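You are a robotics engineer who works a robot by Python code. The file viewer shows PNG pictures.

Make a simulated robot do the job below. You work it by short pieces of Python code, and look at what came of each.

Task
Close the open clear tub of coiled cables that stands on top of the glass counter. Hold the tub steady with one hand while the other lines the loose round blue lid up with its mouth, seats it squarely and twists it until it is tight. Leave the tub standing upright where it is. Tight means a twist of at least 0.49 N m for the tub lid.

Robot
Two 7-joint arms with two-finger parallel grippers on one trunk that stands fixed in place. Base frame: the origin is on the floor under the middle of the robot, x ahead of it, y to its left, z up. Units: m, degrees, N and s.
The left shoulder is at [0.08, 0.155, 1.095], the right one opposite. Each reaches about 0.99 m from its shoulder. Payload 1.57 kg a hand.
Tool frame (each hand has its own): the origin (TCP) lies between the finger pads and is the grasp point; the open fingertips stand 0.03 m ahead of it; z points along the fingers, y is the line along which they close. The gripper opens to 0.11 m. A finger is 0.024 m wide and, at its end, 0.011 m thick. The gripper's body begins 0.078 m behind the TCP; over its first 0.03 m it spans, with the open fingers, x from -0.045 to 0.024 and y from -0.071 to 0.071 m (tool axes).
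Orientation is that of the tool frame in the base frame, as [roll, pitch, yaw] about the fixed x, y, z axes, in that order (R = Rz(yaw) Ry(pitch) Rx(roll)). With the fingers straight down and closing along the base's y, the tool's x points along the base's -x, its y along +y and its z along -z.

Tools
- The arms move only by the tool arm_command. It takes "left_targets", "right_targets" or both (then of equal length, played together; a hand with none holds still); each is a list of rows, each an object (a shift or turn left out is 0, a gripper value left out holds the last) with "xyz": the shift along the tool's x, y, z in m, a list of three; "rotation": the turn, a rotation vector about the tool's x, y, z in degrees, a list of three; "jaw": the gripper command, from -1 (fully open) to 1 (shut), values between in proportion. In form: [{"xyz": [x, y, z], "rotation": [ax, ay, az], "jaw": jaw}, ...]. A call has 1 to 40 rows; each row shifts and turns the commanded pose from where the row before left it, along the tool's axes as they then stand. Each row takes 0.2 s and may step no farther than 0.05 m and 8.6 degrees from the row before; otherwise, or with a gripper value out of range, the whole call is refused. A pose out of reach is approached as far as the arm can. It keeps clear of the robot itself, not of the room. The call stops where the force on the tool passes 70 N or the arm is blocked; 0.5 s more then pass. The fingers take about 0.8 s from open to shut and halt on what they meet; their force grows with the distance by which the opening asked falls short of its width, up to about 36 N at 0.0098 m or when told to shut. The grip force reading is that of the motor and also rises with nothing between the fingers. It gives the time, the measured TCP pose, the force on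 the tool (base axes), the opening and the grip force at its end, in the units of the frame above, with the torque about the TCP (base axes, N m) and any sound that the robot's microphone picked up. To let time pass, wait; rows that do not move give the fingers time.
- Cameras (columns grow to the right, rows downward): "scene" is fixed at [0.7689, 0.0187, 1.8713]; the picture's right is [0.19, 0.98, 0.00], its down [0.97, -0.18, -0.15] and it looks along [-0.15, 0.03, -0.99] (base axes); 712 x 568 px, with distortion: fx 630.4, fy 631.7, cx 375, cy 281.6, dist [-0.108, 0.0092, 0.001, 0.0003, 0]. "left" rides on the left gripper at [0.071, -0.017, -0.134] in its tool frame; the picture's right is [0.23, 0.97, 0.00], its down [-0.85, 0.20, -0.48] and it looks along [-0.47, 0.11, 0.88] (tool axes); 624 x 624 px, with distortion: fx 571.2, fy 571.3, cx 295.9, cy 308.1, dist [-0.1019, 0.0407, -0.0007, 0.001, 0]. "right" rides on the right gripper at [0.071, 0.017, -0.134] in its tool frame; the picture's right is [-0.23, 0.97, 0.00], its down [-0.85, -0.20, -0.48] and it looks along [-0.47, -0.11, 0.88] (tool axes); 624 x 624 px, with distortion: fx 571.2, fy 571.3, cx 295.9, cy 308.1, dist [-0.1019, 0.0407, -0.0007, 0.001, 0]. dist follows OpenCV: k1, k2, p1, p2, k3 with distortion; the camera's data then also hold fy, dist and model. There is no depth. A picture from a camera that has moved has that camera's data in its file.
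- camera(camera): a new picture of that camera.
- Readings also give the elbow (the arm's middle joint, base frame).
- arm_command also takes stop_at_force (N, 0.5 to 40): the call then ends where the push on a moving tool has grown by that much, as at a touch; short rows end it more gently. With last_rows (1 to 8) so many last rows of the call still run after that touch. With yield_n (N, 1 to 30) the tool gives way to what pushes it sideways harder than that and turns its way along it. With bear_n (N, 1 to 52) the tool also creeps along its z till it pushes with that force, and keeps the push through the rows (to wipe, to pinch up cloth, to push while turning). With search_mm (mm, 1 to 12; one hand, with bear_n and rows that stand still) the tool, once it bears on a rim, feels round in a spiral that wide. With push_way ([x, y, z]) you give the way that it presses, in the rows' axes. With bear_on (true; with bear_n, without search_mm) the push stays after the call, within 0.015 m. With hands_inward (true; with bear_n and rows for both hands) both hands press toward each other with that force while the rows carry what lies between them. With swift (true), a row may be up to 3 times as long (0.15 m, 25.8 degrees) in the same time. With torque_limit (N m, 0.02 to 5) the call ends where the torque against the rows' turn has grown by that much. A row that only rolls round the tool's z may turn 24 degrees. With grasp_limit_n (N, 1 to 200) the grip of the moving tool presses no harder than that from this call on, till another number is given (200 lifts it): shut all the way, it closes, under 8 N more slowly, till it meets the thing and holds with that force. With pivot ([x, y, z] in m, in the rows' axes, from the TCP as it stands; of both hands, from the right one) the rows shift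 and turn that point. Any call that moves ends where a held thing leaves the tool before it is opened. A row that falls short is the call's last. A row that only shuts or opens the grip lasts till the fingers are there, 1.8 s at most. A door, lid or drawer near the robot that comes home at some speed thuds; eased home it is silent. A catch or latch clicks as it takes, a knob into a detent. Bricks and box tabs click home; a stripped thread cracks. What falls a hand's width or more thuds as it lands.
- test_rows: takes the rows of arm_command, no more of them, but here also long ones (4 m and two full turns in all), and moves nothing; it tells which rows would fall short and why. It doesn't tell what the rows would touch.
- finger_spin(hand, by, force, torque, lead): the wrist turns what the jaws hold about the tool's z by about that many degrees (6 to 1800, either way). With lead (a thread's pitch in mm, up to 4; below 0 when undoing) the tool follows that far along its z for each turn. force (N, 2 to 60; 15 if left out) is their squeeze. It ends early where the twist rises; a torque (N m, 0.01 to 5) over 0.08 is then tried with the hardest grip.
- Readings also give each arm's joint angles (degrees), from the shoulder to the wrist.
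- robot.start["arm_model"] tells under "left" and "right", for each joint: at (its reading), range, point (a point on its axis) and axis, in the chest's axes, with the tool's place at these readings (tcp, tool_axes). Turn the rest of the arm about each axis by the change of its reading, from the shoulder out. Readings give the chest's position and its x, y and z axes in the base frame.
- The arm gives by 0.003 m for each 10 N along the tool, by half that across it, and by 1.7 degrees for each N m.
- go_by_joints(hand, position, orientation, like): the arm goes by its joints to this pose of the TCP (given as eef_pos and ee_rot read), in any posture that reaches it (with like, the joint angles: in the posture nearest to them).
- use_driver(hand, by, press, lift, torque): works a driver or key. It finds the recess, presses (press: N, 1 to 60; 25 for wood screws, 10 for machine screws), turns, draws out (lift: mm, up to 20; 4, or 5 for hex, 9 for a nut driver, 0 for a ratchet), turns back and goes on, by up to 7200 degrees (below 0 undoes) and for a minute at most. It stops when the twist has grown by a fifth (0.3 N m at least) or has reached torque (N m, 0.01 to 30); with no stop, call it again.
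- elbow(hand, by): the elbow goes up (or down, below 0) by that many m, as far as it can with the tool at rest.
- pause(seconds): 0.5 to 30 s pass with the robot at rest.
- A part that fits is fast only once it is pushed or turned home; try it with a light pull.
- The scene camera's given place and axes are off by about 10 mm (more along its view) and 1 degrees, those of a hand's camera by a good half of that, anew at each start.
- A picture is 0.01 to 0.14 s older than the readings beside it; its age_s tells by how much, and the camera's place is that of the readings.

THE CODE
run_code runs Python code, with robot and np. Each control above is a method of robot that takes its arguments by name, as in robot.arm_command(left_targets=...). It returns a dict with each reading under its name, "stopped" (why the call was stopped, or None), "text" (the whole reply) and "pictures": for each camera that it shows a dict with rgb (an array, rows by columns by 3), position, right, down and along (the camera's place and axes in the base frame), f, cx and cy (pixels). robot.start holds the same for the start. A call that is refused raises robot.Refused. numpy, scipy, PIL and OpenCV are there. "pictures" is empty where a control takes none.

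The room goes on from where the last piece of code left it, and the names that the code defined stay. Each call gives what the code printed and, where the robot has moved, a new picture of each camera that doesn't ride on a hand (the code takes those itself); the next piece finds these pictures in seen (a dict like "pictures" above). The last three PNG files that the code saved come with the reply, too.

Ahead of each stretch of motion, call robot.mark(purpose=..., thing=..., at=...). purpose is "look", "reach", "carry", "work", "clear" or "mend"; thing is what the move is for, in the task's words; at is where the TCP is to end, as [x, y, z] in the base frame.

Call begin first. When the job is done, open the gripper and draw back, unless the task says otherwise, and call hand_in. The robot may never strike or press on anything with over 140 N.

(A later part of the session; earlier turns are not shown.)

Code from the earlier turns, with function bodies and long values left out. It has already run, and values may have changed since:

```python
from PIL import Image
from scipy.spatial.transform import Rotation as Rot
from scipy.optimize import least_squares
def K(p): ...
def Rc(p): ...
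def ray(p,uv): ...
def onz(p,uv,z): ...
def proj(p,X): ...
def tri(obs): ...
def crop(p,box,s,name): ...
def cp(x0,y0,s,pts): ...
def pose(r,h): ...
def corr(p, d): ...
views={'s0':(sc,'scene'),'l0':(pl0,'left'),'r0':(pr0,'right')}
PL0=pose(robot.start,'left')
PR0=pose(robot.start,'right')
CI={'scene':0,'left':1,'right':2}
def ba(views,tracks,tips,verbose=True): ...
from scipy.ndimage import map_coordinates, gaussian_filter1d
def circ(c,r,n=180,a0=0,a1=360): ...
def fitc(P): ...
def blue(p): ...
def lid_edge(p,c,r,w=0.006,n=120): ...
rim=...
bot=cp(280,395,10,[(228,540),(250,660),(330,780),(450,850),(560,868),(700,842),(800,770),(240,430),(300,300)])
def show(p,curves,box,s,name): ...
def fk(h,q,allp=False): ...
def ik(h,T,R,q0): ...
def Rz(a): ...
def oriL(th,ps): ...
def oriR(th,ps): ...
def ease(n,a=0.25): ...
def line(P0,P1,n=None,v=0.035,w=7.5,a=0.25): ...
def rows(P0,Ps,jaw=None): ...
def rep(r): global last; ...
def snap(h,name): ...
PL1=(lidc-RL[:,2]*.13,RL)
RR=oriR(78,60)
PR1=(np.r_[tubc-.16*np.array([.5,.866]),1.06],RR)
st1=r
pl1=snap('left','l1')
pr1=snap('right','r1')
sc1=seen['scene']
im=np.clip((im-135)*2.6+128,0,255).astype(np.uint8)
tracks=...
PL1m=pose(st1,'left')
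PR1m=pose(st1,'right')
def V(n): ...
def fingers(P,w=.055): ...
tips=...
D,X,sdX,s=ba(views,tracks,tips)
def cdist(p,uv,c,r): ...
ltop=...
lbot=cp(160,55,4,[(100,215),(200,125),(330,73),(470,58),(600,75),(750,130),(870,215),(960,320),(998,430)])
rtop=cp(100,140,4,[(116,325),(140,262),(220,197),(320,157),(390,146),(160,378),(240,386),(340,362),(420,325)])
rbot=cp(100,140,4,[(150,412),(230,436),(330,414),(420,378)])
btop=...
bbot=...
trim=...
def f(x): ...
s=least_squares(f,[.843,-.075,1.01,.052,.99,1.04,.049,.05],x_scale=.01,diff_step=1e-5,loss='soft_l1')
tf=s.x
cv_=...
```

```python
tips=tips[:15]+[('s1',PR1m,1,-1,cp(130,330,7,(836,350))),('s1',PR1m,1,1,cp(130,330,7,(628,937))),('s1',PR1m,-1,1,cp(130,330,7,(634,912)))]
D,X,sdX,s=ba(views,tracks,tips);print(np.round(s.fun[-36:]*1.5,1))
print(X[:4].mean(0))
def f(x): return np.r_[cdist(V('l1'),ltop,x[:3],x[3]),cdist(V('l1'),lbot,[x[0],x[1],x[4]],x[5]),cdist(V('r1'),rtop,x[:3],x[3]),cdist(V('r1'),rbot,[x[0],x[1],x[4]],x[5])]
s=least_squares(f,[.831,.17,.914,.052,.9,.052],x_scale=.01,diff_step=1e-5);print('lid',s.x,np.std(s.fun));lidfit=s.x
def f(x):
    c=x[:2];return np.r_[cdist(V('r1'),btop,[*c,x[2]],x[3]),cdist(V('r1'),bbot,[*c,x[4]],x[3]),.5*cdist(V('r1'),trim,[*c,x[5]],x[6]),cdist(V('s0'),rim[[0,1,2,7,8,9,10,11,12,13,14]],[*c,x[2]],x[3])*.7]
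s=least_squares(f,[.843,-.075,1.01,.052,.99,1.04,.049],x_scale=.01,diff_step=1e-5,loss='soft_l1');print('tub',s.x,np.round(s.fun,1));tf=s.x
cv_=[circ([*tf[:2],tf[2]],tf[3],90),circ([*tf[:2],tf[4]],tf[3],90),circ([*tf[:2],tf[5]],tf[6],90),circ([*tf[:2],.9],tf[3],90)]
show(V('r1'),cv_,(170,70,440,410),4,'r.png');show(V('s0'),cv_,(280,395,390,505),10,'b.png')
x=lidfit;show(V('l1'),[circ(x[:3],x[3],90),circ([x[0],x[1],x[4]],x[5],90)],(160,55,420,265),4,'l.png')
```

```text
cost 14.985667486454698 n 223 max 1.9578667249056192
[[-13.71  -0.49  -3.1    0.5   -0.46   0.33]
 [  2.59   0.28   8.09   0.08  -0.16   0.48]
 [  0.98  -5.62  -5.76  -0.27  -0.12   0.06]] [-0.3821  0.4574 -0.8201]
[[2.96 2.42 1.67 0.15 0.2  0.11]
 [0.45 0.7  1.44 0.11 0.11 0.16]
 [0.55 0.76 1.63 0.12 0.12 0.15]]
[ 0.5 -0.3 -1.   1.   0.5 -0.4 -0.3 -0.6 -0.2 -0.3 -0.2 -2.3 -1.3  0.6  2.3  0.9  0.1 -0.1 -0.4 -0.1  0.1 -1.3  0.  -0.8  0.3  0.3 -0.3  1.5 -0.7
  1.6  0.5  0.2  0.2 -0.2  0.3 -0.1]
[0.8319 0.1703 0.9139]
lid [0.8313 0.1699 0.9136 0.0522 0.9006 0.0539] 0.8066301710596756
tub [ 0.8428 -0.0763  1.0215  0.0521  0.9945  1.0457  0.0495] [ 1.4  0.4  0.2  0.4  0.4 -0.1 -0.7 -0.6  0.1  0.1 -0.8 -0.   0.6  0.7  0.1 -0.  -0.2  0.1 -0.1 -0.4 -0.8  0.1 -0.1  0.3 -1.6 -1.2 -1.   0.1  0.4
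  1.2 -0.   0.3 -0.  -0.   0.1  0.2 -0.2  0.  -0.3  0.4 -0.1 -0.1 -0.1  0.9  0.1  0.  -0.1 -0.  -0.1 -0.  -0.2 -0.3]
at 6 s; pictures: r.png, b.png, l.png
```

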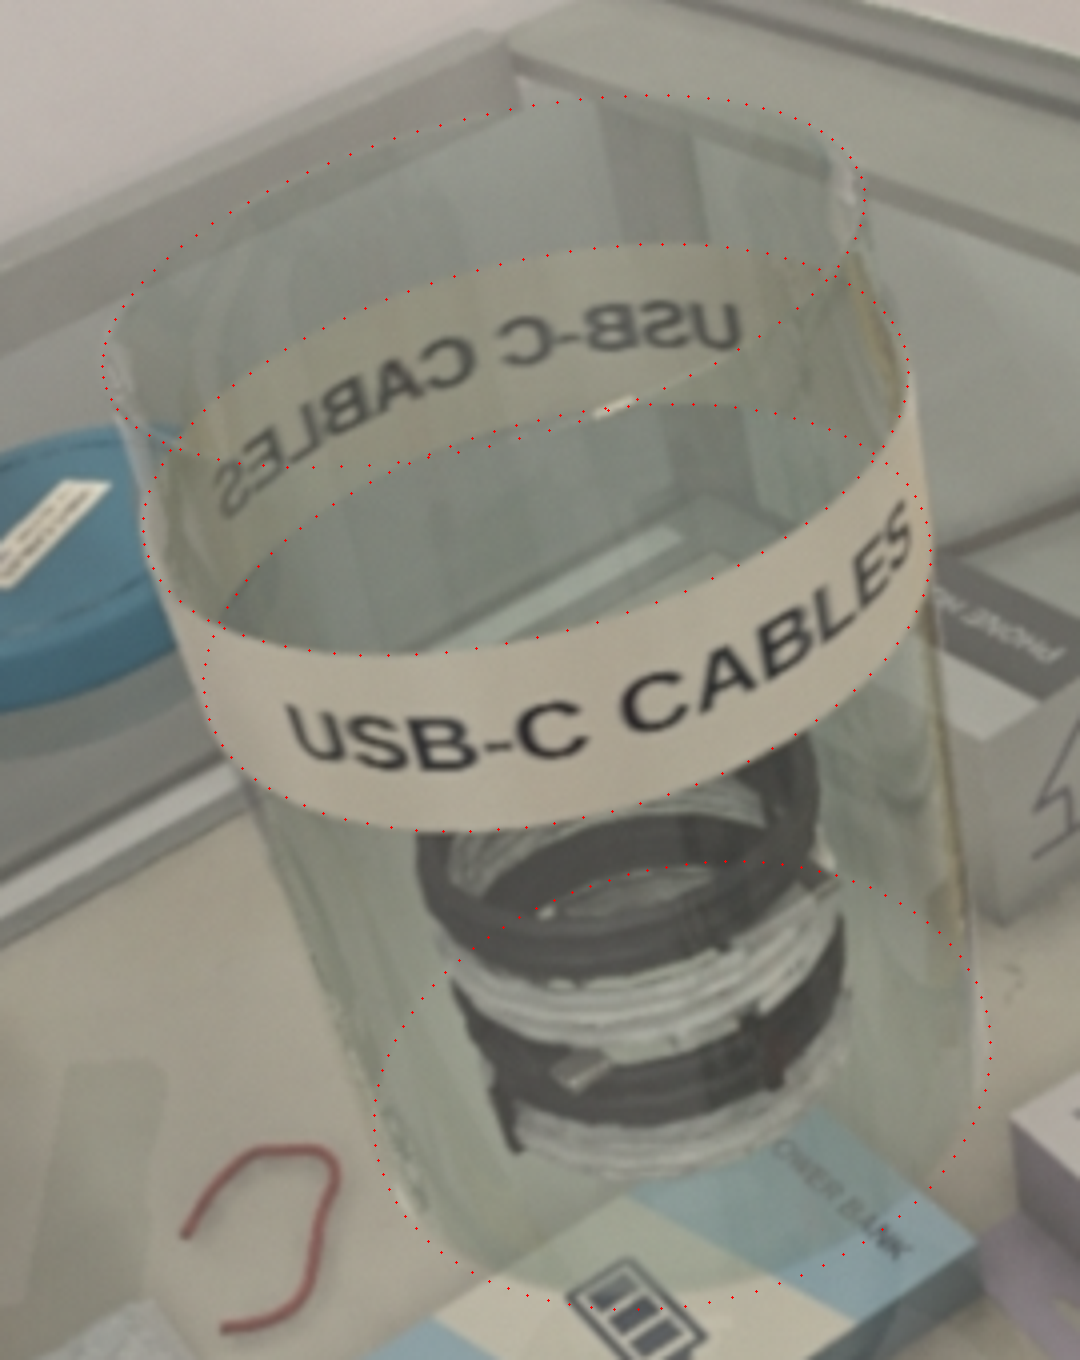

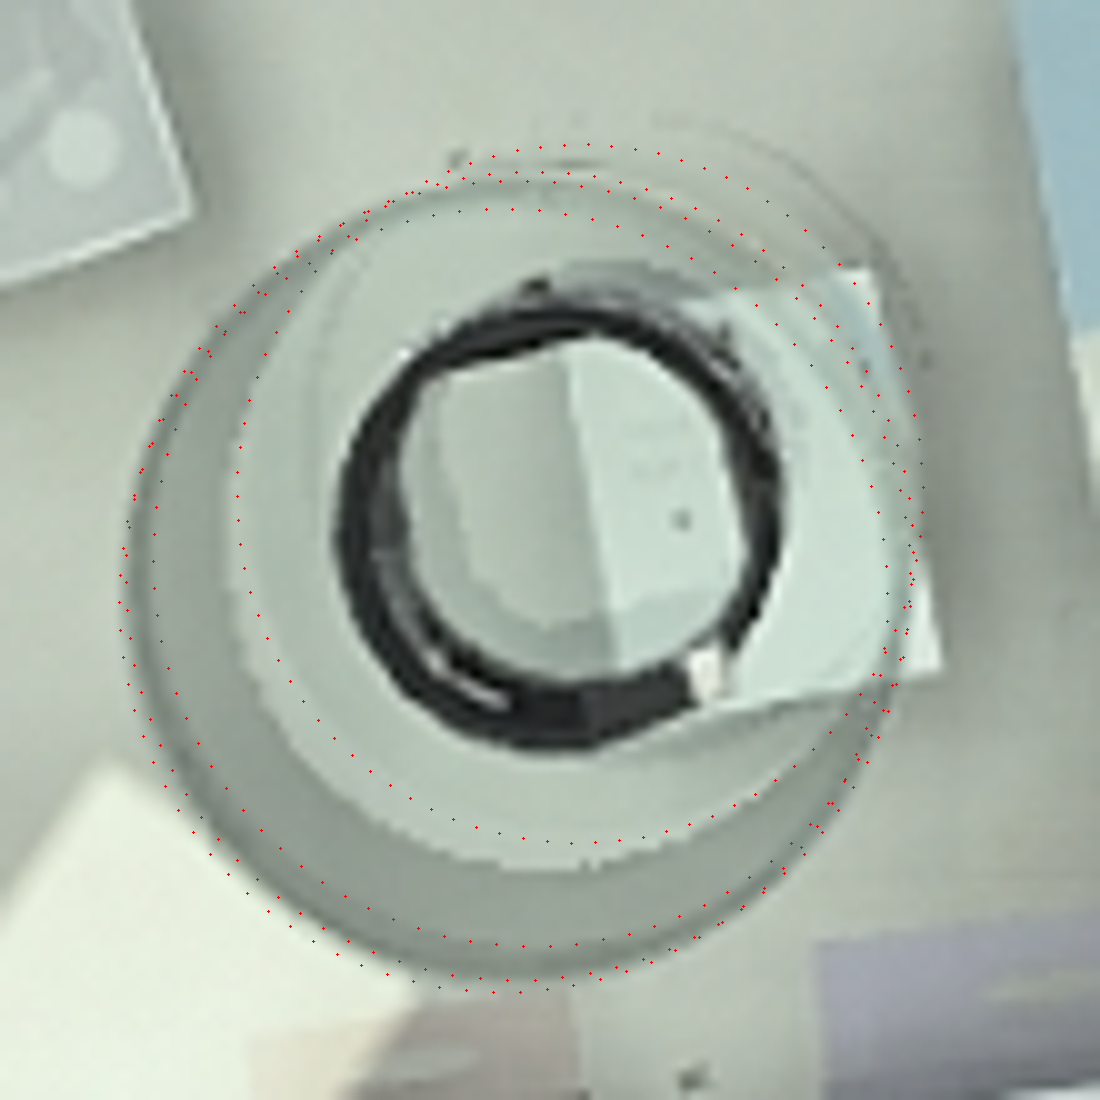

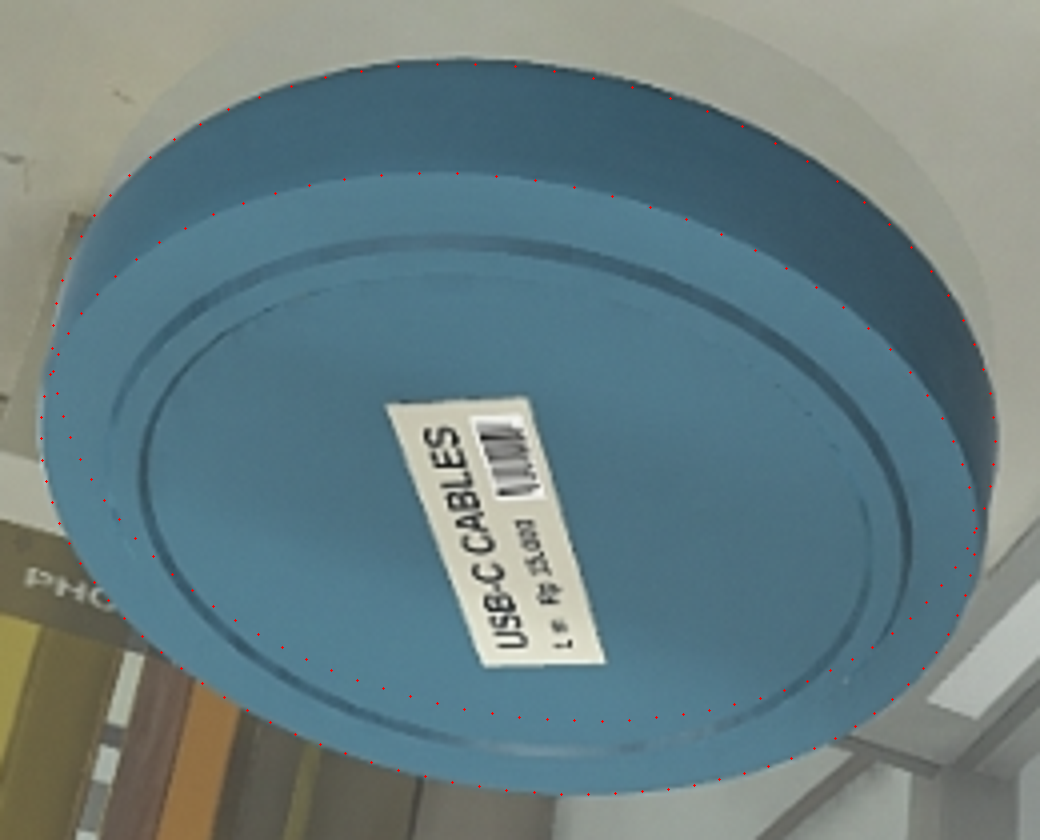

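```python
def intool(p,P):
    t,R=P;q=dict(p);q['position']=R.T@(p['position']-t)
    for k in ('right','down','along'):q[k]=R.T@p[k]
    return q
A=cp(420,10,6,[(582,148),(612,268),(808,228),(570,385),(745,355)]);B=cp(420,300,7,[(437,140),(474,208),(632,150),(490,330),(641,270)])
for a,b in zip(A,B): print(tri([(intool(V('s0'),PL0),a),(intool(V('s1'),PL1m),b)]))
# controller lobes
for a,b in zip(cp(110,290,4,[(480,244),(212,545),(392,657),(550,465),(140,436)]),cp(130,190,3,[(520,497),(219,820),(380,872),(610,745),(115,690)])): print(tri([(V('s0'),a),(V('r0'),b)]))
crop(sc1,(0,300,200,480),6,'a.png')
```

```text
(array([-0.0229, -0.0125, -0.1132]), [array([ 0.9, -0.9]), array([-0.4,  0.8])])
(array([-0.0469, -0.0157, -0.1233]), [array([ 1.6, -1.5]), array([-0.8,  1.3])])
(array([-0.0432,  0.0149, -0.1177]), [array([ 1. , -1.1]), array([-0.5,  0.9])])
(array([-0.0484, -0.0157, -0.0909]), [array([ 1.1, -1. ]), array([-0.6,  0.9])])
(array([-0.046 ,  0.0133, -0.0871]), [array([ 1.6, -1.5]), array([-0.8,  1.3])])
(array([ 0.6743, -0.2091,  0.9177]), [array([ 1.6, -0.5]), array([-2.6,  1.1])])
(array([ 0.7677, -0.3278,  0.9259]), [array([ 0.4, -0. ]), array([-0.6,  0.2])])
(array([ 0.8212, -0.2819,  0.9038]), [array([-5.3,  0.8]), array([ 7.4, -2.5])])
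(array([ 0.7615, -0.1974,  0.9291]), [array([-0.7,  0.2]), array([ 1.1, -0.5])])
(array([ 0.7223, -0.353 ,  0.9091]), [array([ 2.1, -0.1]), array([-3.1,  1. ])])
at 6 s; pictures: a.png
```

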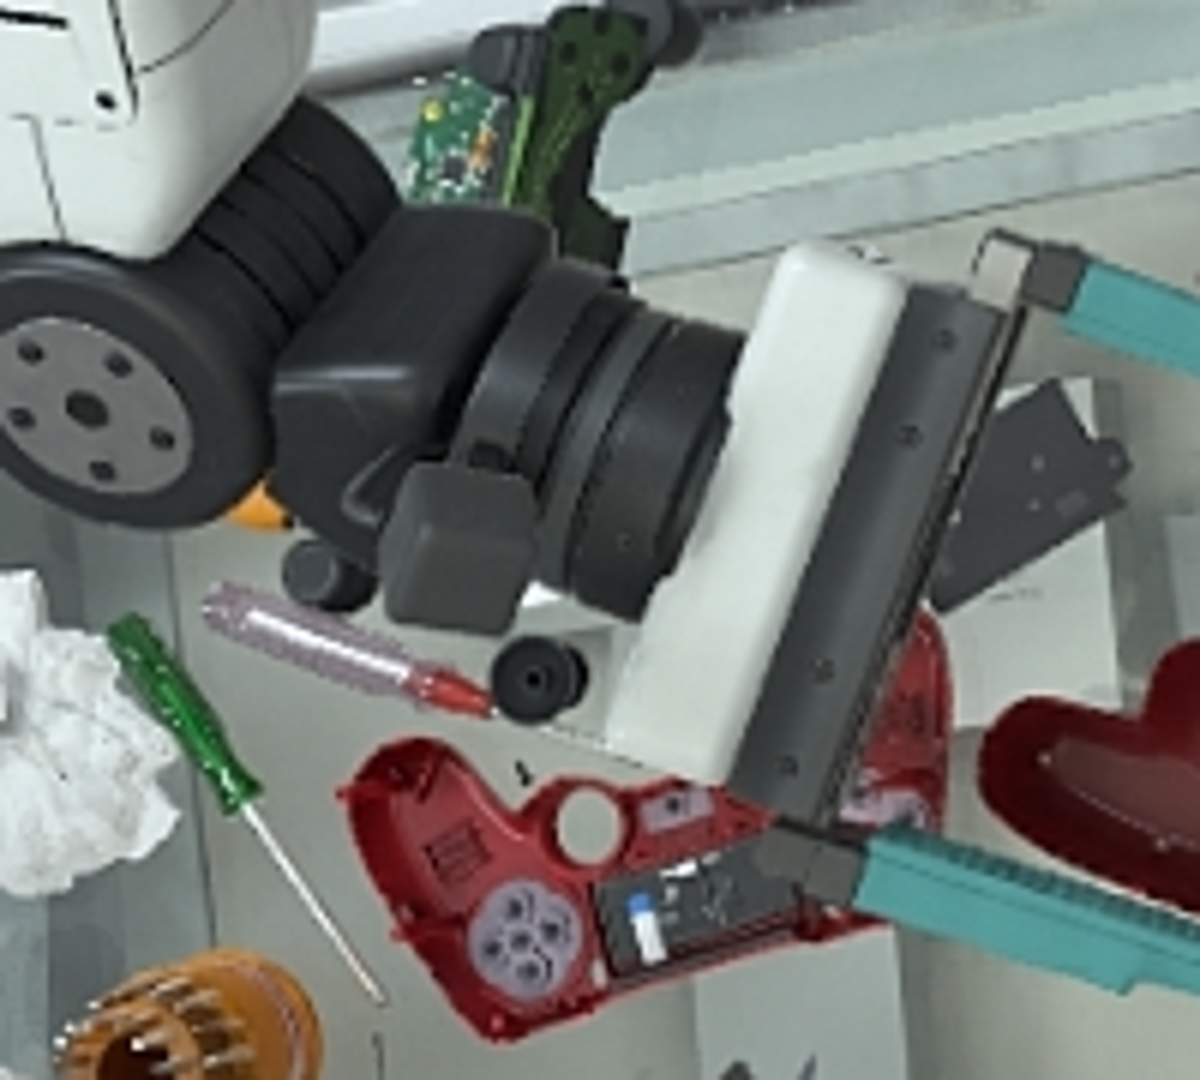

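```python
LID=np.array([.8315,.1700,.900]);TUB=np.array([.8428,-.0763])
def lgrasp(base,ps,th=35,up=.0015,fw=.0025):
    # base: centre of the lid's lower edge
    R=oriL(th,ps);corner=np.array(base)+[0,0,up]-fw*Rz(ps)[:,0];return (corner-R@np.array([.012,0,.03]),R)
GL=lgrasp(LID,10);PL2=(GL[0]-GL[1][:,2]*.024,GL[1])
G=np.r_[TUB,.965];PR2=(G-RR[:,2]*.06,RR)
print(GL[0],PL2[0],PR2[0])
lr=rows(PL1m,line(PL1m,PL2,8));rr=rows(PR1m,line(PR1m,PR2,8))
robot.mark(purpose='reach',thing='blue lid (left hand) and clear tub (right hand)',at=PL2[0].tolist())
r=robot.arm_command(left_targets=lr,right_targets=rr);rep(r);st2=r
pl2=snap('left','l2');pr2=snap('right','r2')
x=lidfit;show(V('l2'),[circ(x[:3],x[3],90),circ([x[0],x[1],.9],x[3],90),fingers(pose(r,'left'))],(60,60,540,400),3,'l.png')
show(V('r2'),cv_+[fingers(pose(r,'right'))],(0,0,624,624),2,'r.png')
```

```text
[0.8218 0.1683 0.933 ] [0.8082 0.1659 0.9526] [ 0.8135 -0.1271  0.9775]
time_s: 7.8
left_eef_pos: [0.8067, 0.1666, 0.9526]
left_ee_rot: [179.9, 35.1, -169.9]
left_ft_force: [-0.6, 0.0, 0.0]
left_ft_torque: [-0.02, 0.02, 0.03]
left_gripper_width: 0.1099
left_grasp_force: 0.0
left_joint angles: [-10.4, 44.2, -12.6, 87.7, -26.5, 15.8, 34.8]
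left_elbow: [0.378, 0.1505, 1.3544]
right_eef_pos: [0.8133, -0.127, 0.9799]
right_ee_rot: [178.7, -78.2, 61.2]
right_ft_force: [-0.4, 0.8, -0.1]
right_ft_torque: [0.03, -0.01, -0.03]
right_gripper_width: 0.1098
right_grasp_force: 0.0
right_joint angles: [17.6, 58.3, 1.3, 74.1, 83.7, 65.7, 46.0]
right_elbow: [0.416, -0.2881, 1.2488]
left joints allow a turn about the tool's z of: [240.0, -210.0]
right joints allow a turn about the tool's z of: [120.0, -220.0]
chest position: [0.0841, 0.0004, 1.0952]
chest axes: [[1.0, 0.0, -0.0042], [0.0, 1.0, 0.0005], [0.0042, -0.0005, 1.0]]
at 8 s; pictures: scene, r2.png, l.png, r.png
```

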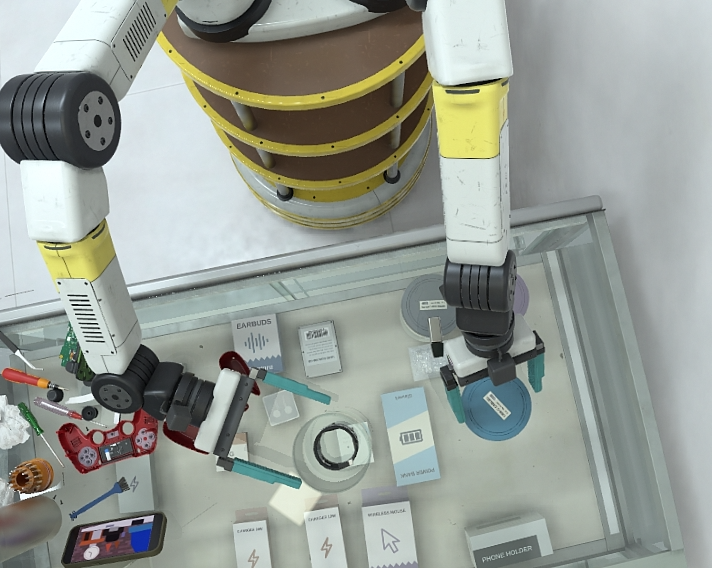

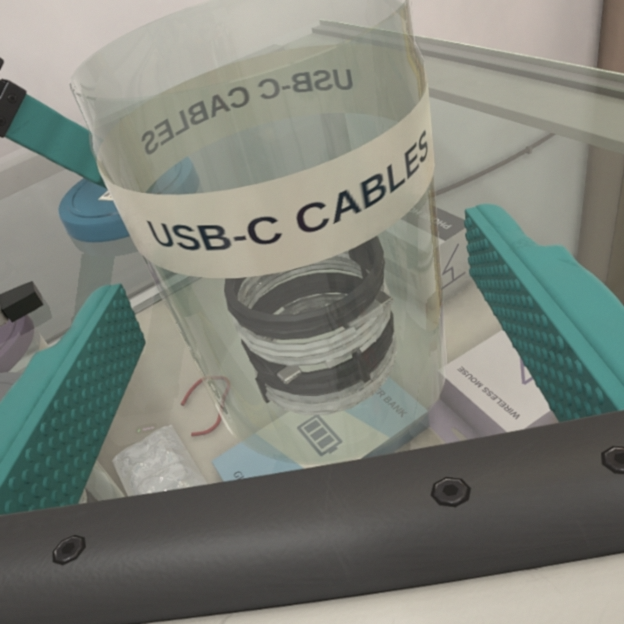

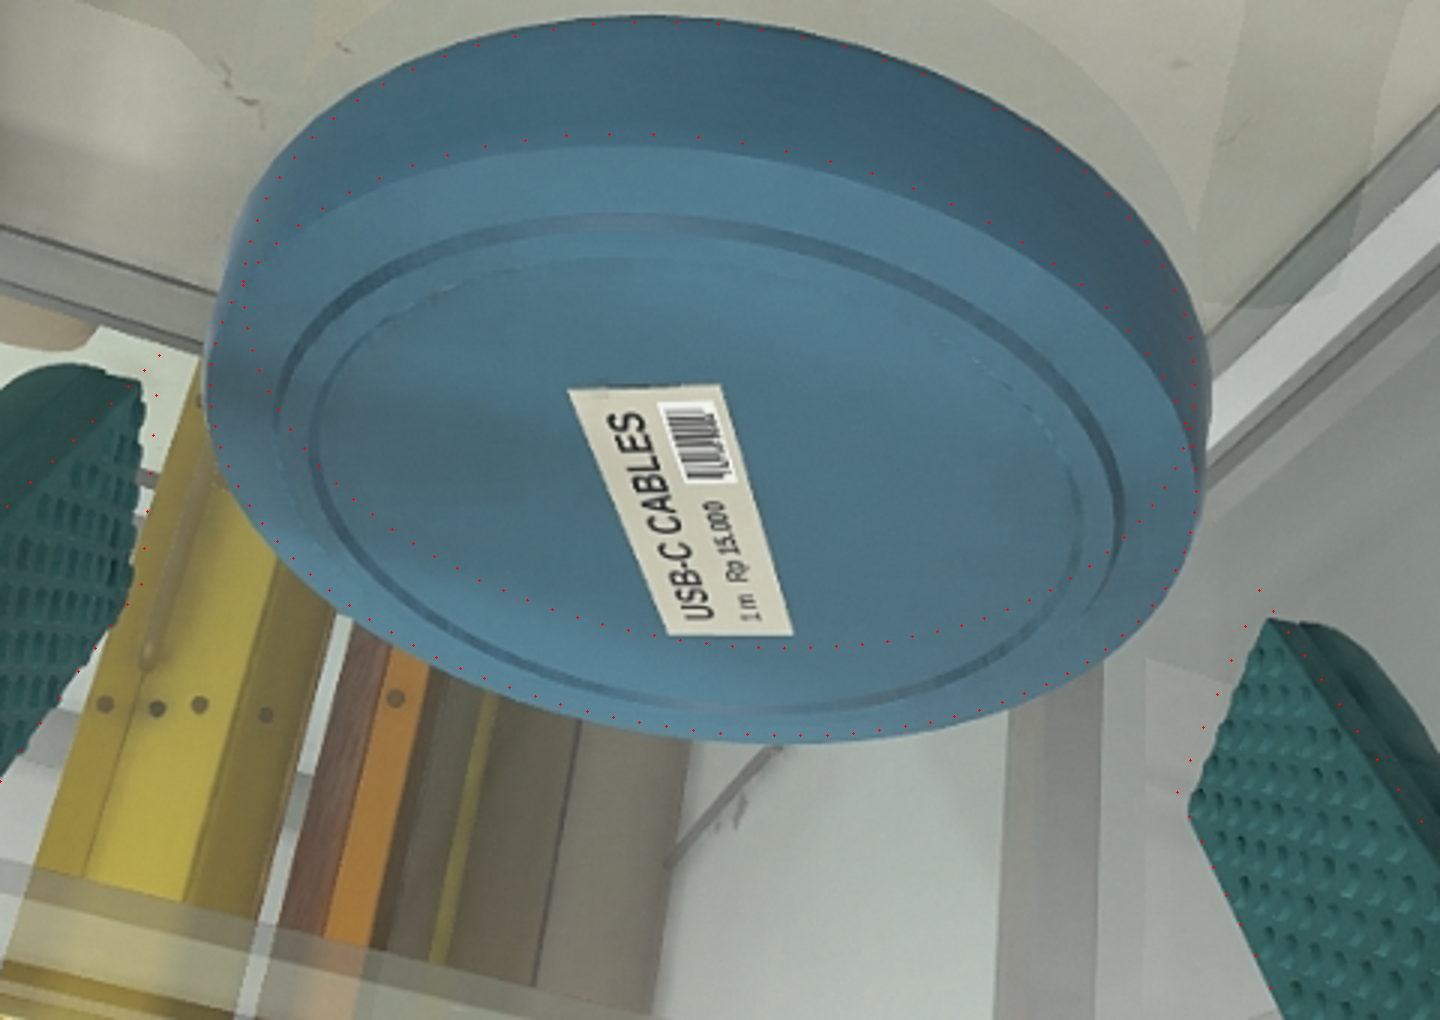

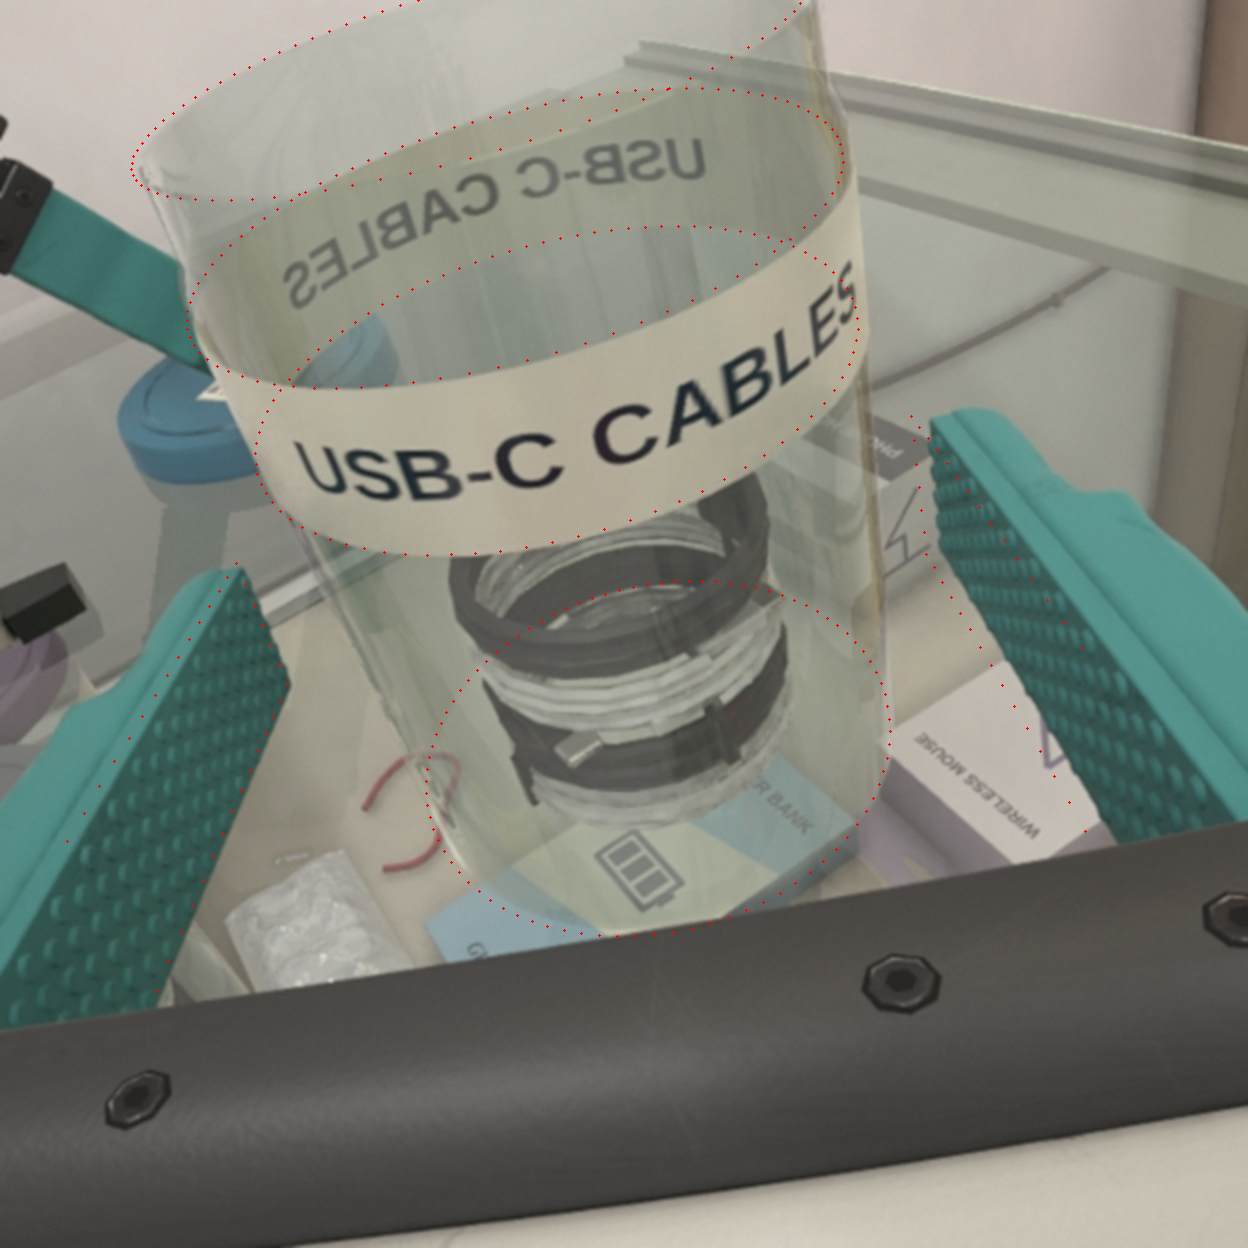

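```python
for h,names,cmds in (('left',['l0','l1','l2'],[PL0,PL1,PL2]),('right',['r0','r1','r2'],[PR0,PR1,PR2])):
    for n,st,cm in zip(names,(robot.start,st1,st2),cmds):
        p=views[n][0];t,R=pose(st,h)
        print(n,'cam in tool(read)',R.T@(p['position']-t),np.degrees(Rot.from_matrix(R.T@Rc(p)).as_rotvec()),' in tool(cmd)',cm[1].T@(p['position']-cm[0]),np.degrees(Rot.from_matrix(cm[1].T@Rc(p)).as_rotvec()))
        CP=np.array(st['chest position']);CA=np.array(st['chest axes']).T
        t,R=fk(h,st[h+'_joint angles']);print('     fk',R.T@(p['position']-t),np.degrees(Rot.from_matrix(R.T@Rc(p)).as_rotvec()))
p=robot.camera(camera='left')['pictures']['left'];print(p['position'],pl2['position'],p['along'],pl2['along'])
p=robot.camera(camera='right')['pictures']['right'];print(p['position'],pr2['position'],p['along'],pr2['along'])
```

```text
l0 cam in tool(read) [ 0.0703 -0.0175 -0.132 ] [-24.0885 -19.1344  75.1144]  in tool(cmd) [ 0.0703 -0.0175 -0.132 ] [-24.0885 -19.1344  75.1144]
     fk [ 0.0674 -0.0176 -0.1319] [-24.0096 -18.9695  75.1455]
l1 cam in tool(read) [ 0.0725 -0.0171 -0.1345] [-24.3317 -19.1457  75.0911]  in tool(cmd) [ 0.0714 -0.0161 -0.1338] [-23.8469 -19.1375  75.2349]
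     fk [ 0.0704 -0.0189 -0.1302] [-24.1136 -19.057   75.1967]
l2 cam in tool(read) [ 0.0696 -0.0177 -0.1345] [-24.1837 -19.189   75.0783]  in tool(cmd) [ 0.0709 -0.0172 -0.1351] [-24.3928 -19.151   75.0149]
     fk [ 0.0694 -0.0193 -0.1304] [-24.0745 -19.1234  75.1458]
r0 cam in tool(read) [ 0.0714  0.016  -0.1328] [-20.5797 -25.7787 100.7194]  in tool(cmd) [ 0.0714  0.016  -0.1328] [-20.5797 -25.7787 100.7194]
     fk [ 0.068   0.0167 -0.1326] [-20.4275 -25.5692 100.7097]
r1 cam in tool(read) [ 0.071   0.0172 -0.1347] [-20.3099 -25.746  100.5958]  in tool(cmd) [ 0.0715  0.017  -0.1343] [-20.3484 -25.8755 100.4782]
     fk [ 0.0698  0.0203 -0.132 ] [-20.4314 -25.6812 100.6607]
r2 cam in tool(read) [ 0.0707  0.018  -0.134 ] [-20.3256 -25.6096 100.6799]  in tool(cmd) [ 0.0727  0.0172 -0.1348] [-20.275  -25.2953 100.4986]
     fk [ 0.0675  0.0214 -0.1325] [-20.4606 -25.7453 100.7628]
[0.6777 0.1254 1.0226] [0.6777 0.1254 1.0226] [ 0.8532  0.2646 -0.4494] [ 0.8532  0.2646 -0.4494]
[ 0.77   -0.2368  1.0766] [ 0.77   -0.2368  1.0766] [ 0.2921  0.7147 -0.6355] [ 0.2921  0.7147 -0.6355]
at 8 s; pictures: none, as the robot has not moved
```

```python
Ms=[]
for h,names in (('left',['l0','l1','l2']),('right',['r0','r1','r2'])):
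    for n,st in zip(names,(robot.start,st1,st2)):
        M=pose(st,h)[1].T@Rc(views[n][0])
        Ms.append(M if h=='left' else np.diag([1,-1,1])@M@np.diag([-1,1,1]))
ML=Rot.from_matrix(np.array(Ms)).mean().as_matrix();print(ML)
MT={'left':(np.array([.0712,-.0167,-.1338]),ML),'right':(np.array([.0712,.0167,-.1338]),np.diag([1,-1,1])@ML@np.diag([-1,1,1]))}
def poseC(n):
    p,h=views[n];R=Rc(p)@MT[h][1].T;return (np.array(p['position'])-R@MT[h][0],R)
mp={id(PL0):'l0',id(PR0):'r0',id(PL1m):'l1',id(PR1m):'r1'}
tips2=[(v,poseC(mp[id(P)]),sx,sy,uv) for v,P,sx,sy,uv in tips]
views['s2']=(seen['scene'],'scene')
for i,a in enumerate(cp(60,60,3,[(567,390),(721,384),(795,635),(668,634)])): tracks[i]=tracks[i][:4]+[('l2',a)]
tracks[14]=tracks[14][:3]+[('r2',cp(0,0,2,(384,870)))];tracks[29]=tracks[29][:2]+[('r2',cp(0,0,2,(364,809)))]
tracks[30]=tracks[30][:2]+[('r2',cp(0,0,2,(424,925)))]
D,X,sdX,s=ba(views,tracks,tips2);print(np.round(s.fun[-36:]*1.5,1));print(X[:4].mean(0))
crop(pr2,(55,0,455,300),3,'r.png')
show(V('s2'),cv_[:1]+[fingers(poseC('r2'))],(230,360,390,505),7,'a.png')
show(V('s2'),[circ(lidfit[:3],lidfit[3]),fingers(poseC('l2'))],(435,345,555,450),8,'b.png')
```

```text
[[ 0.2274 -0.8546 -0.4668]
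 [ 0.9738  0.1994  0.1092]
 [-0.0003 -0.4794  0.8776]]
cost 21.367694519198 n 237 max 2.0965198141978956
[[-14.68  -1.15   0.47   0.4   -0.44   0.3 ]
 [  2.13  -1.67  12.1   -0.2   -0.33   0.31]
 [  0.48  -5.94  -2.92  -0.2   -0.11   0.07]] [-0.4461  0.0837  0.1154]
[[2.61 2.33 1.55 0.14 0.17 0.11]
 [0.32 0.54 1.11 0.08 0.07 0.12]
 [0.49 0.69 1.38 0.1  0.1  0.14]]
[ 0.2 -0.5 -1.2  0.7  0.8 -0.  -0.3 -0.4  0.1 -0.4  0.1 -2.3 -1.4  0.6  2.3  1.  -0.  -0.6 -0.8 -0.5  0.6 -1.  -0.  -0.4  0.9 -0.5 -0.1  0.7 -0.4
  0.9  0.1  0.5  0.  -0.1  0.1  0. ]
[0.8319 0.1689 0.9151]
at 8 s; pictures: r.png, a.png, b.png
```

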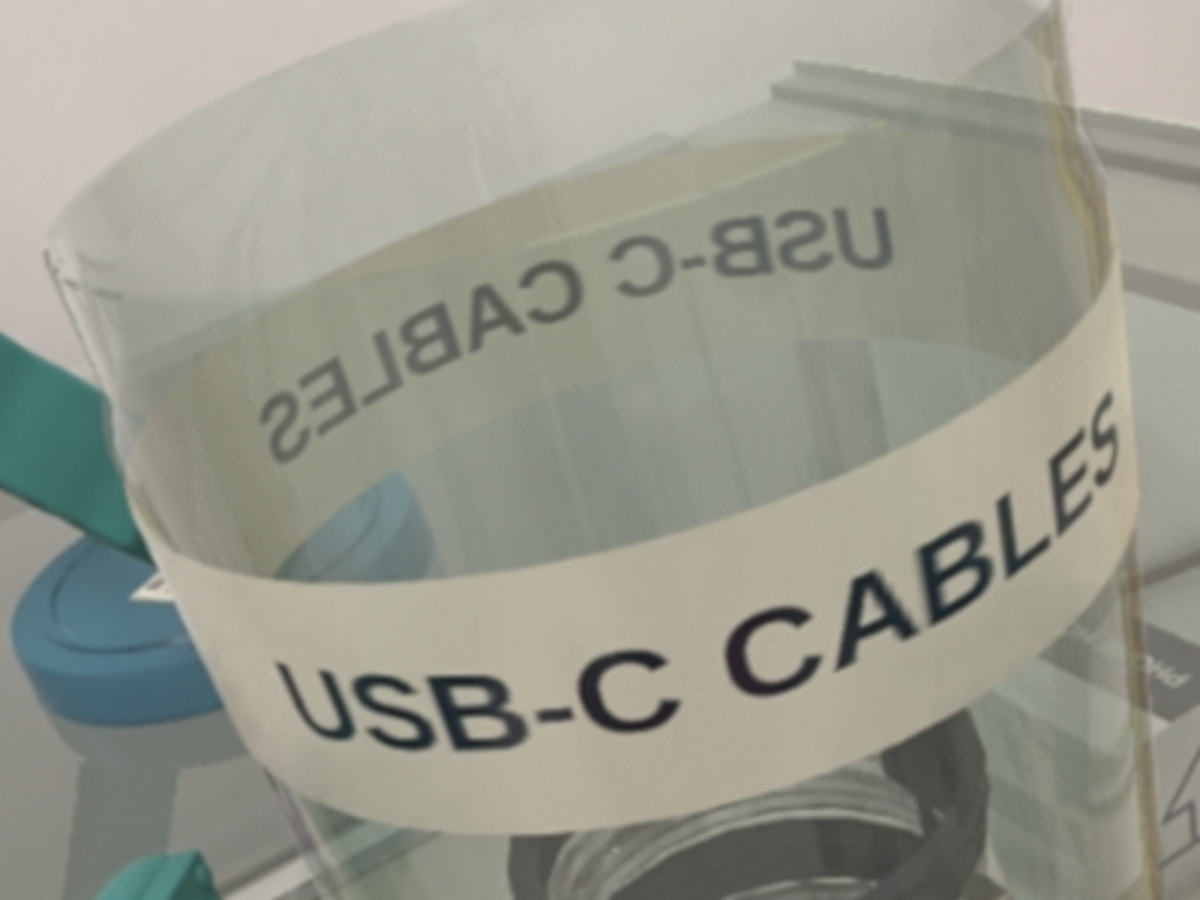

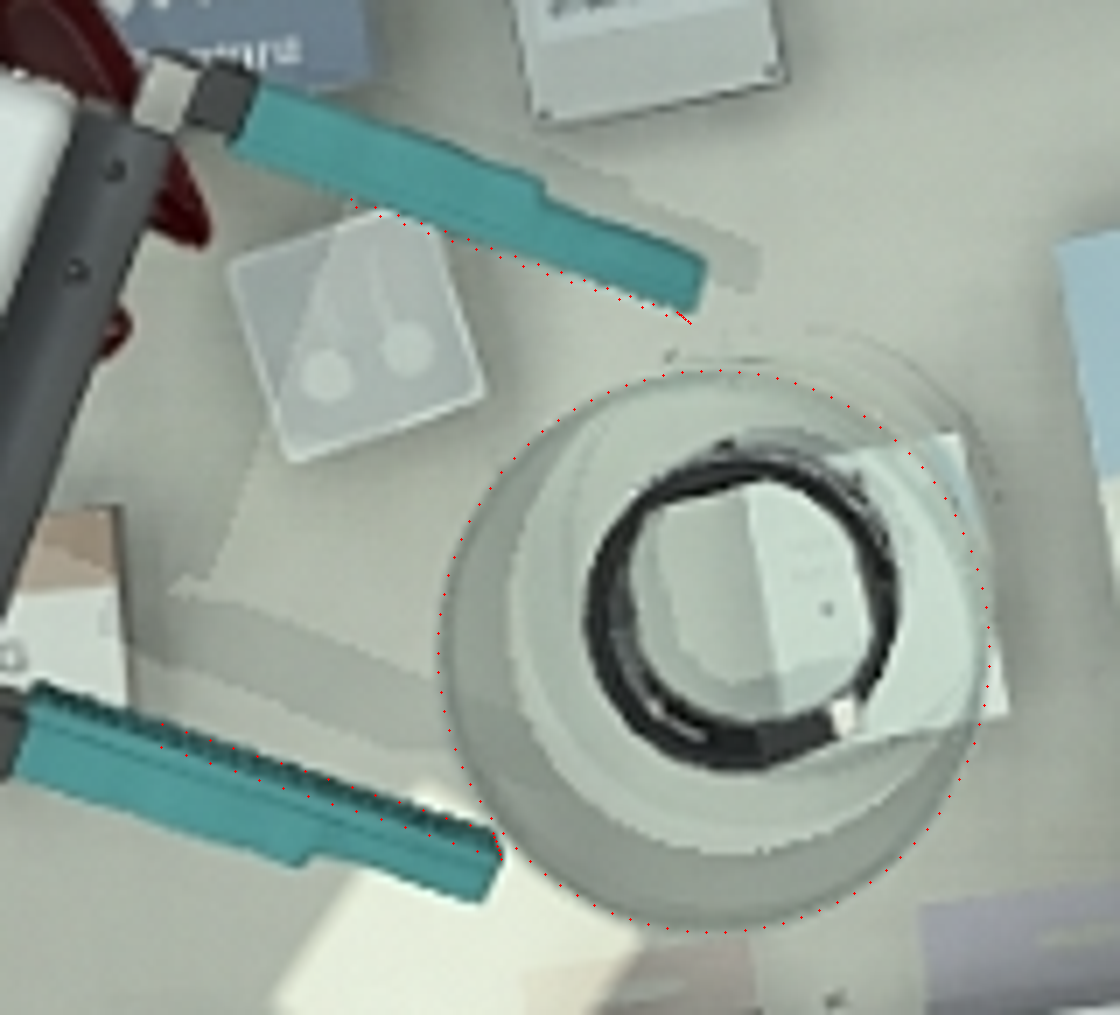

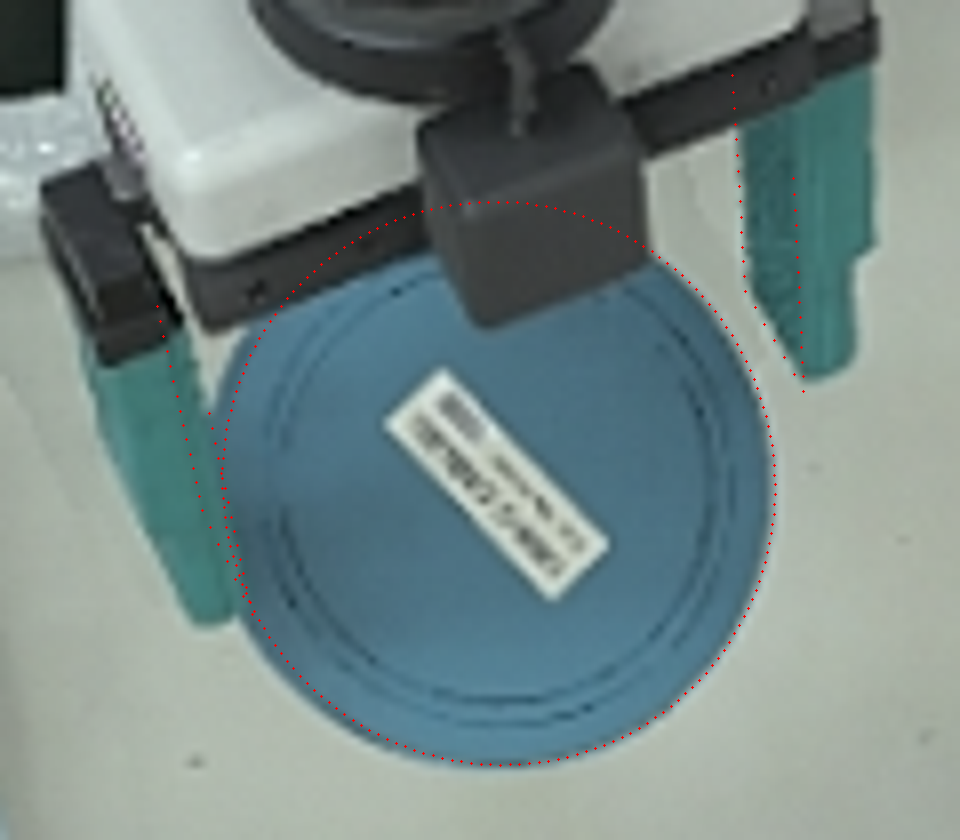

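```python
def refine(p,uv,c,r,w=3):
    Q=proj(p,circ(c,r,720));im=p['rgb'].astype(float);out=[]
    for u in uv:
        i=np.linalg.norm(Q-u,axis=1).argmin();T=Q[(i+1)%720]-Q[i-1];T/=np.linalg.norm(T);N=np.array([-T[1],T[0]])
        ss=np.linspace(-w,w,int(20*w)+1);g=0
        for ch in range(3):
            v=np.mean([map_coordinates(im[...,ch],[(u+T*k)[1]+ss*N[1],(u+T*k)[0]+ss*N[0]],order=1,mode='nearest') for k in (-2,-1,0,1,2)],0)
            g=g+np.gradient(gaussian_filter1d(v,5,mode='nearest'))**2
        out.append(u+ss[g.argmax()]*N)
    return np.array(out)
ltop2=cp(60,60,3,[(350,197),(450,164),(550,149),(650,146),(750,153),(850,175),(950,214),(1050,272),(1130,352),(1185,450),(1170,597),(1100,663),(1000,712),(900,734),(800,744),(650,737),(550,718),(450,683),(370,640),(270,555),(215,460),(203,380)])
lbot2=cp(60,60,3,[(250,195),(350,98),(450,48),(550,22),(650,14),(750,22),(850,44),(950,84),(1050,142),(1130,212),(1190,305),(1212,390)])
btop2=cp(55,0,3,[(170,552),(250,577),(350,586),(450,580),(550,563),(650,540),(750,509),(850,472),(950,420),(1030,365),(1090,305)])
bbot2=cp(55,0,3,[(300,785),(380,821),(470,834),(560,832),(660,816),(760,788),(860,752),(950,707),(1040,643),(1100,585),(330,520),(430,455),(550,400),(700,354),(850,338),(950,343)])
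trim2=cp(55,0,3,[(70,200),(140,140),(250,75),(350,34),(420,10),(250,298),(400,277),(550,242),(700,198),(830,148),(960,75),(1020,35)])
x=lidfit
EL={'l1':(refine(V('l1'),ltop,x[:3],x[3]),refine(V('l1'),lbot,[x[0],x[1],.9],x[3])),'l2':(refine(V('l2'),ltop2,x[:3],x[3]),refine(V('l2'),lbot2,[x[0],x[1],.9],x[3])),'r1':(refine(V('r1'),rtop,x[:3],x[3],2),refine(V('r1'),rbot,[x[0],x[1],.9],x[3],2))}
def fl(x,ns): return np.concatenate([np.r_[cdist(V(n),EL[n][0],x[:3],x[3]),cdist(V(n),EL[n][1],[x[0],x[1],x[4]],x[5])] for n in ns])
s=least_squares(fl,lidfit,args=(['l1','l2','r1'],),x_scale=.01,diff_step=1e-5,loss='soft_l1');print('lid',s.x,np.std(s.fun));lf=s.x
for n in ('l1','l2'):
    s=least_squares(lambda x:np.r_[fl(x,[n]),(x[3]-lf[3])*1e5],lf,x_scale=.01,diff_step=1e-5,loss='soft_l1');t,R=poseC(n);print(n,s.x,np.std(s.fun),'in tool',R.T@(s.x[:3]-t))
ET={n:(refine(V(n),a,[*tf[:2],tf[2]],tf[3],2),refine(V(n),b,[*tf[:2],tf[4]],tf[3],2),c) for n,a,b,c in (('r1',btop,bbot,trim),('r2',btop2,bbot2,trim2))}
def ft(x,ns): return np.concatenate([np.r_[cdist(V(n),ET[n][0],[*x[:2],x[2]],x[3]),cdist(V(n),ET[n][1],[*x[:2],x[4]],x[3]),.5*cdist(V(n),ET[n][2],[*x[:2],x[5]],x[6])] for n in ns])
s=least_squares(lambda x:np.r_[ft(x,['r1','r2']),cdist(V('s0'),rim[[0,1,2,7,8,9,10,11,12,13,14]],[*x[:2],x[2]],x[3])*.7],tf,x_scale=.01,diff_step=1e-5,loss='soft_l1');print('tub',s.x,np.std(s.fun));tf2=s.x
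for n in ('r1','r2'):
    s=least_squares(lambda x:np.r_[ft(x,[n]),(x[3]-tf2[3])*1e5],tf2,x_scale=.01,diff_step=1e-5,loss='soft_l1');t,R=poseC(n);print(n,s.x,np.std(s.fun),'in tool',R.T@(np.r_[s.x[:2],.965]-t))
for n in ('l2','r2'): print(poseC(n)[0],Rot.from_matrix(poseC(n)[1]).as_euler('xyz',degrees=True))
```

```text
lid [0.8323 0.169  0.9141 0.0515 0.9004 0.0529] 0.8129248134714124
l1 [0.8312 0.1689 0.9145 0.0515 0.9006 0.0526] 0.6662210736177652 in tool [-0.0065 -0.0021  0.1216]
l2 [0.8325 0.169  0.914  0.0515 0.9003 0.0529] 0.43964274720784047 in tool [ 0.0027 -0.0012  0.0471]
tub [ 0.8443 -0.0744  1.0201  0.0524  0.9931  1.0443  0.0501] 0.9482911678864527
r1 [ 0.8438 -0.0731  1.0201  0.0524  0.993   1.0442  0.0497] 0.415361406980869 in tool [-0.0592 -0.      0.1789]
r2 [ 0.8448 -0.0742  1.0197  0.0524  0.9928  1.0443  0.0507] 0.44468957344591514 in tool [-0.0019 -0.0008  0.0633]
[0.8078 0.1658 0.9541] [ 179.9779   35.1133 -169.8182]
[ 0.8145 -0.1278  0.9797] [178.3475 -78.3065  61.531 ]
at 8 s; pictures: none, as the robot has not moved
```

```python
LID=np.array([.8324,.1690,.9003]);TUB=np.array([.8445,-.0744])
GL=lgrasp(LID,10,up=.0012);GR=(np.r_[TUB,.965]-RR[:,2]*.012,RR)
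a,b=poseC('l2'),poseC('r2')
robot.mark(purpose='reach',thing='blue lid (left hand) and clear tub (right hand)',at=GL[0].tolist())
r=robot.arm_command(left_targets=rows(a,line(a,GL,8,a=0)),right_targets=rows(b,line(b,GR,8,a=0)),stop_at_force=5);rep(r);st3=r
pl3=snap('left','l3');pr3=snap('right','r3')
print(GL[0],poseC('l3')[0],GR[0],poseC('r3')[0])
cv_=[circ([*tf2[:2],tf2[2]],tf2[3],90),circ([*tf2[:2],tf2[4]],tf2[3],90),circ([*tf2[:2],tf2[5]],tf2[6],90),circ([*tf2[:2],.9],tf2[3],90)]
show(V('l3'),[circ(lf[:3],lf[3],90),circ([lf[0],lf[1],lf[4]],lf[5],90),fingers(poseC('l3'))],(60,60,540,400),3,'l.png')
show(V('r3'),cv_+[fingers(poseC('r3'))],(0,0,624,624),2,'r.png')
```

```text
time_s: 10.3
left_eef_pos: [0.8216, 0.168, 0.9311]
left_ee_rot: [179.9, 35.1, -169.9]
left_ft_force: [0.4, -1.3, -0.3]
left_ft_torque: [-0.01, 0.0, 0.0]
left_gripper_width: 0.1099
left_grasp_force: 0.1
left_joint angles: [-9.4, 47.7, -12.2, 84.5, -26.1, 15.2, 34.5]
left_elbow: [0.3941, 0.1515, 1.3362]
right_eef_pos: [0.8386, -0.0836, 0.9663]
right_ee_rot: [-178.6, -78.0, 58.7]
right_ft_force: [0.6, -1.1, -0.3]
right_ft_torque: [-0.03, -0.02, 0.01]
right_gripper_width: 0.1098
right_grasp_force: 0.2
right_joint angles: [14.1, 62.2, 2.5, 69.2, 84.6, 62.0, 48.0]
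right_elbow: [0.4333, -0.2656, 1.2277]
left joints allow a turn about the tool's z of: [240.0, -210.0]
right joints allow a turn about the tool's z of: [120.0, -220.0]
chest position: [0.0851, 0.0004, 1.0945]
chest axes: [[1.0, 0.0, -0.0044], [0.0, 1.0, 0.0004], [0.0044, -0.0004, 1.0]]
[0.8227 0.1673 0.933 ] [0.8212 0.1678 0.9325] [ 0.8386 -0.0846  0.9675] [ 0.8389 -0.0831  0.9661]
at 10 s; pictures: scene, r3.png, l.png, r.png
```

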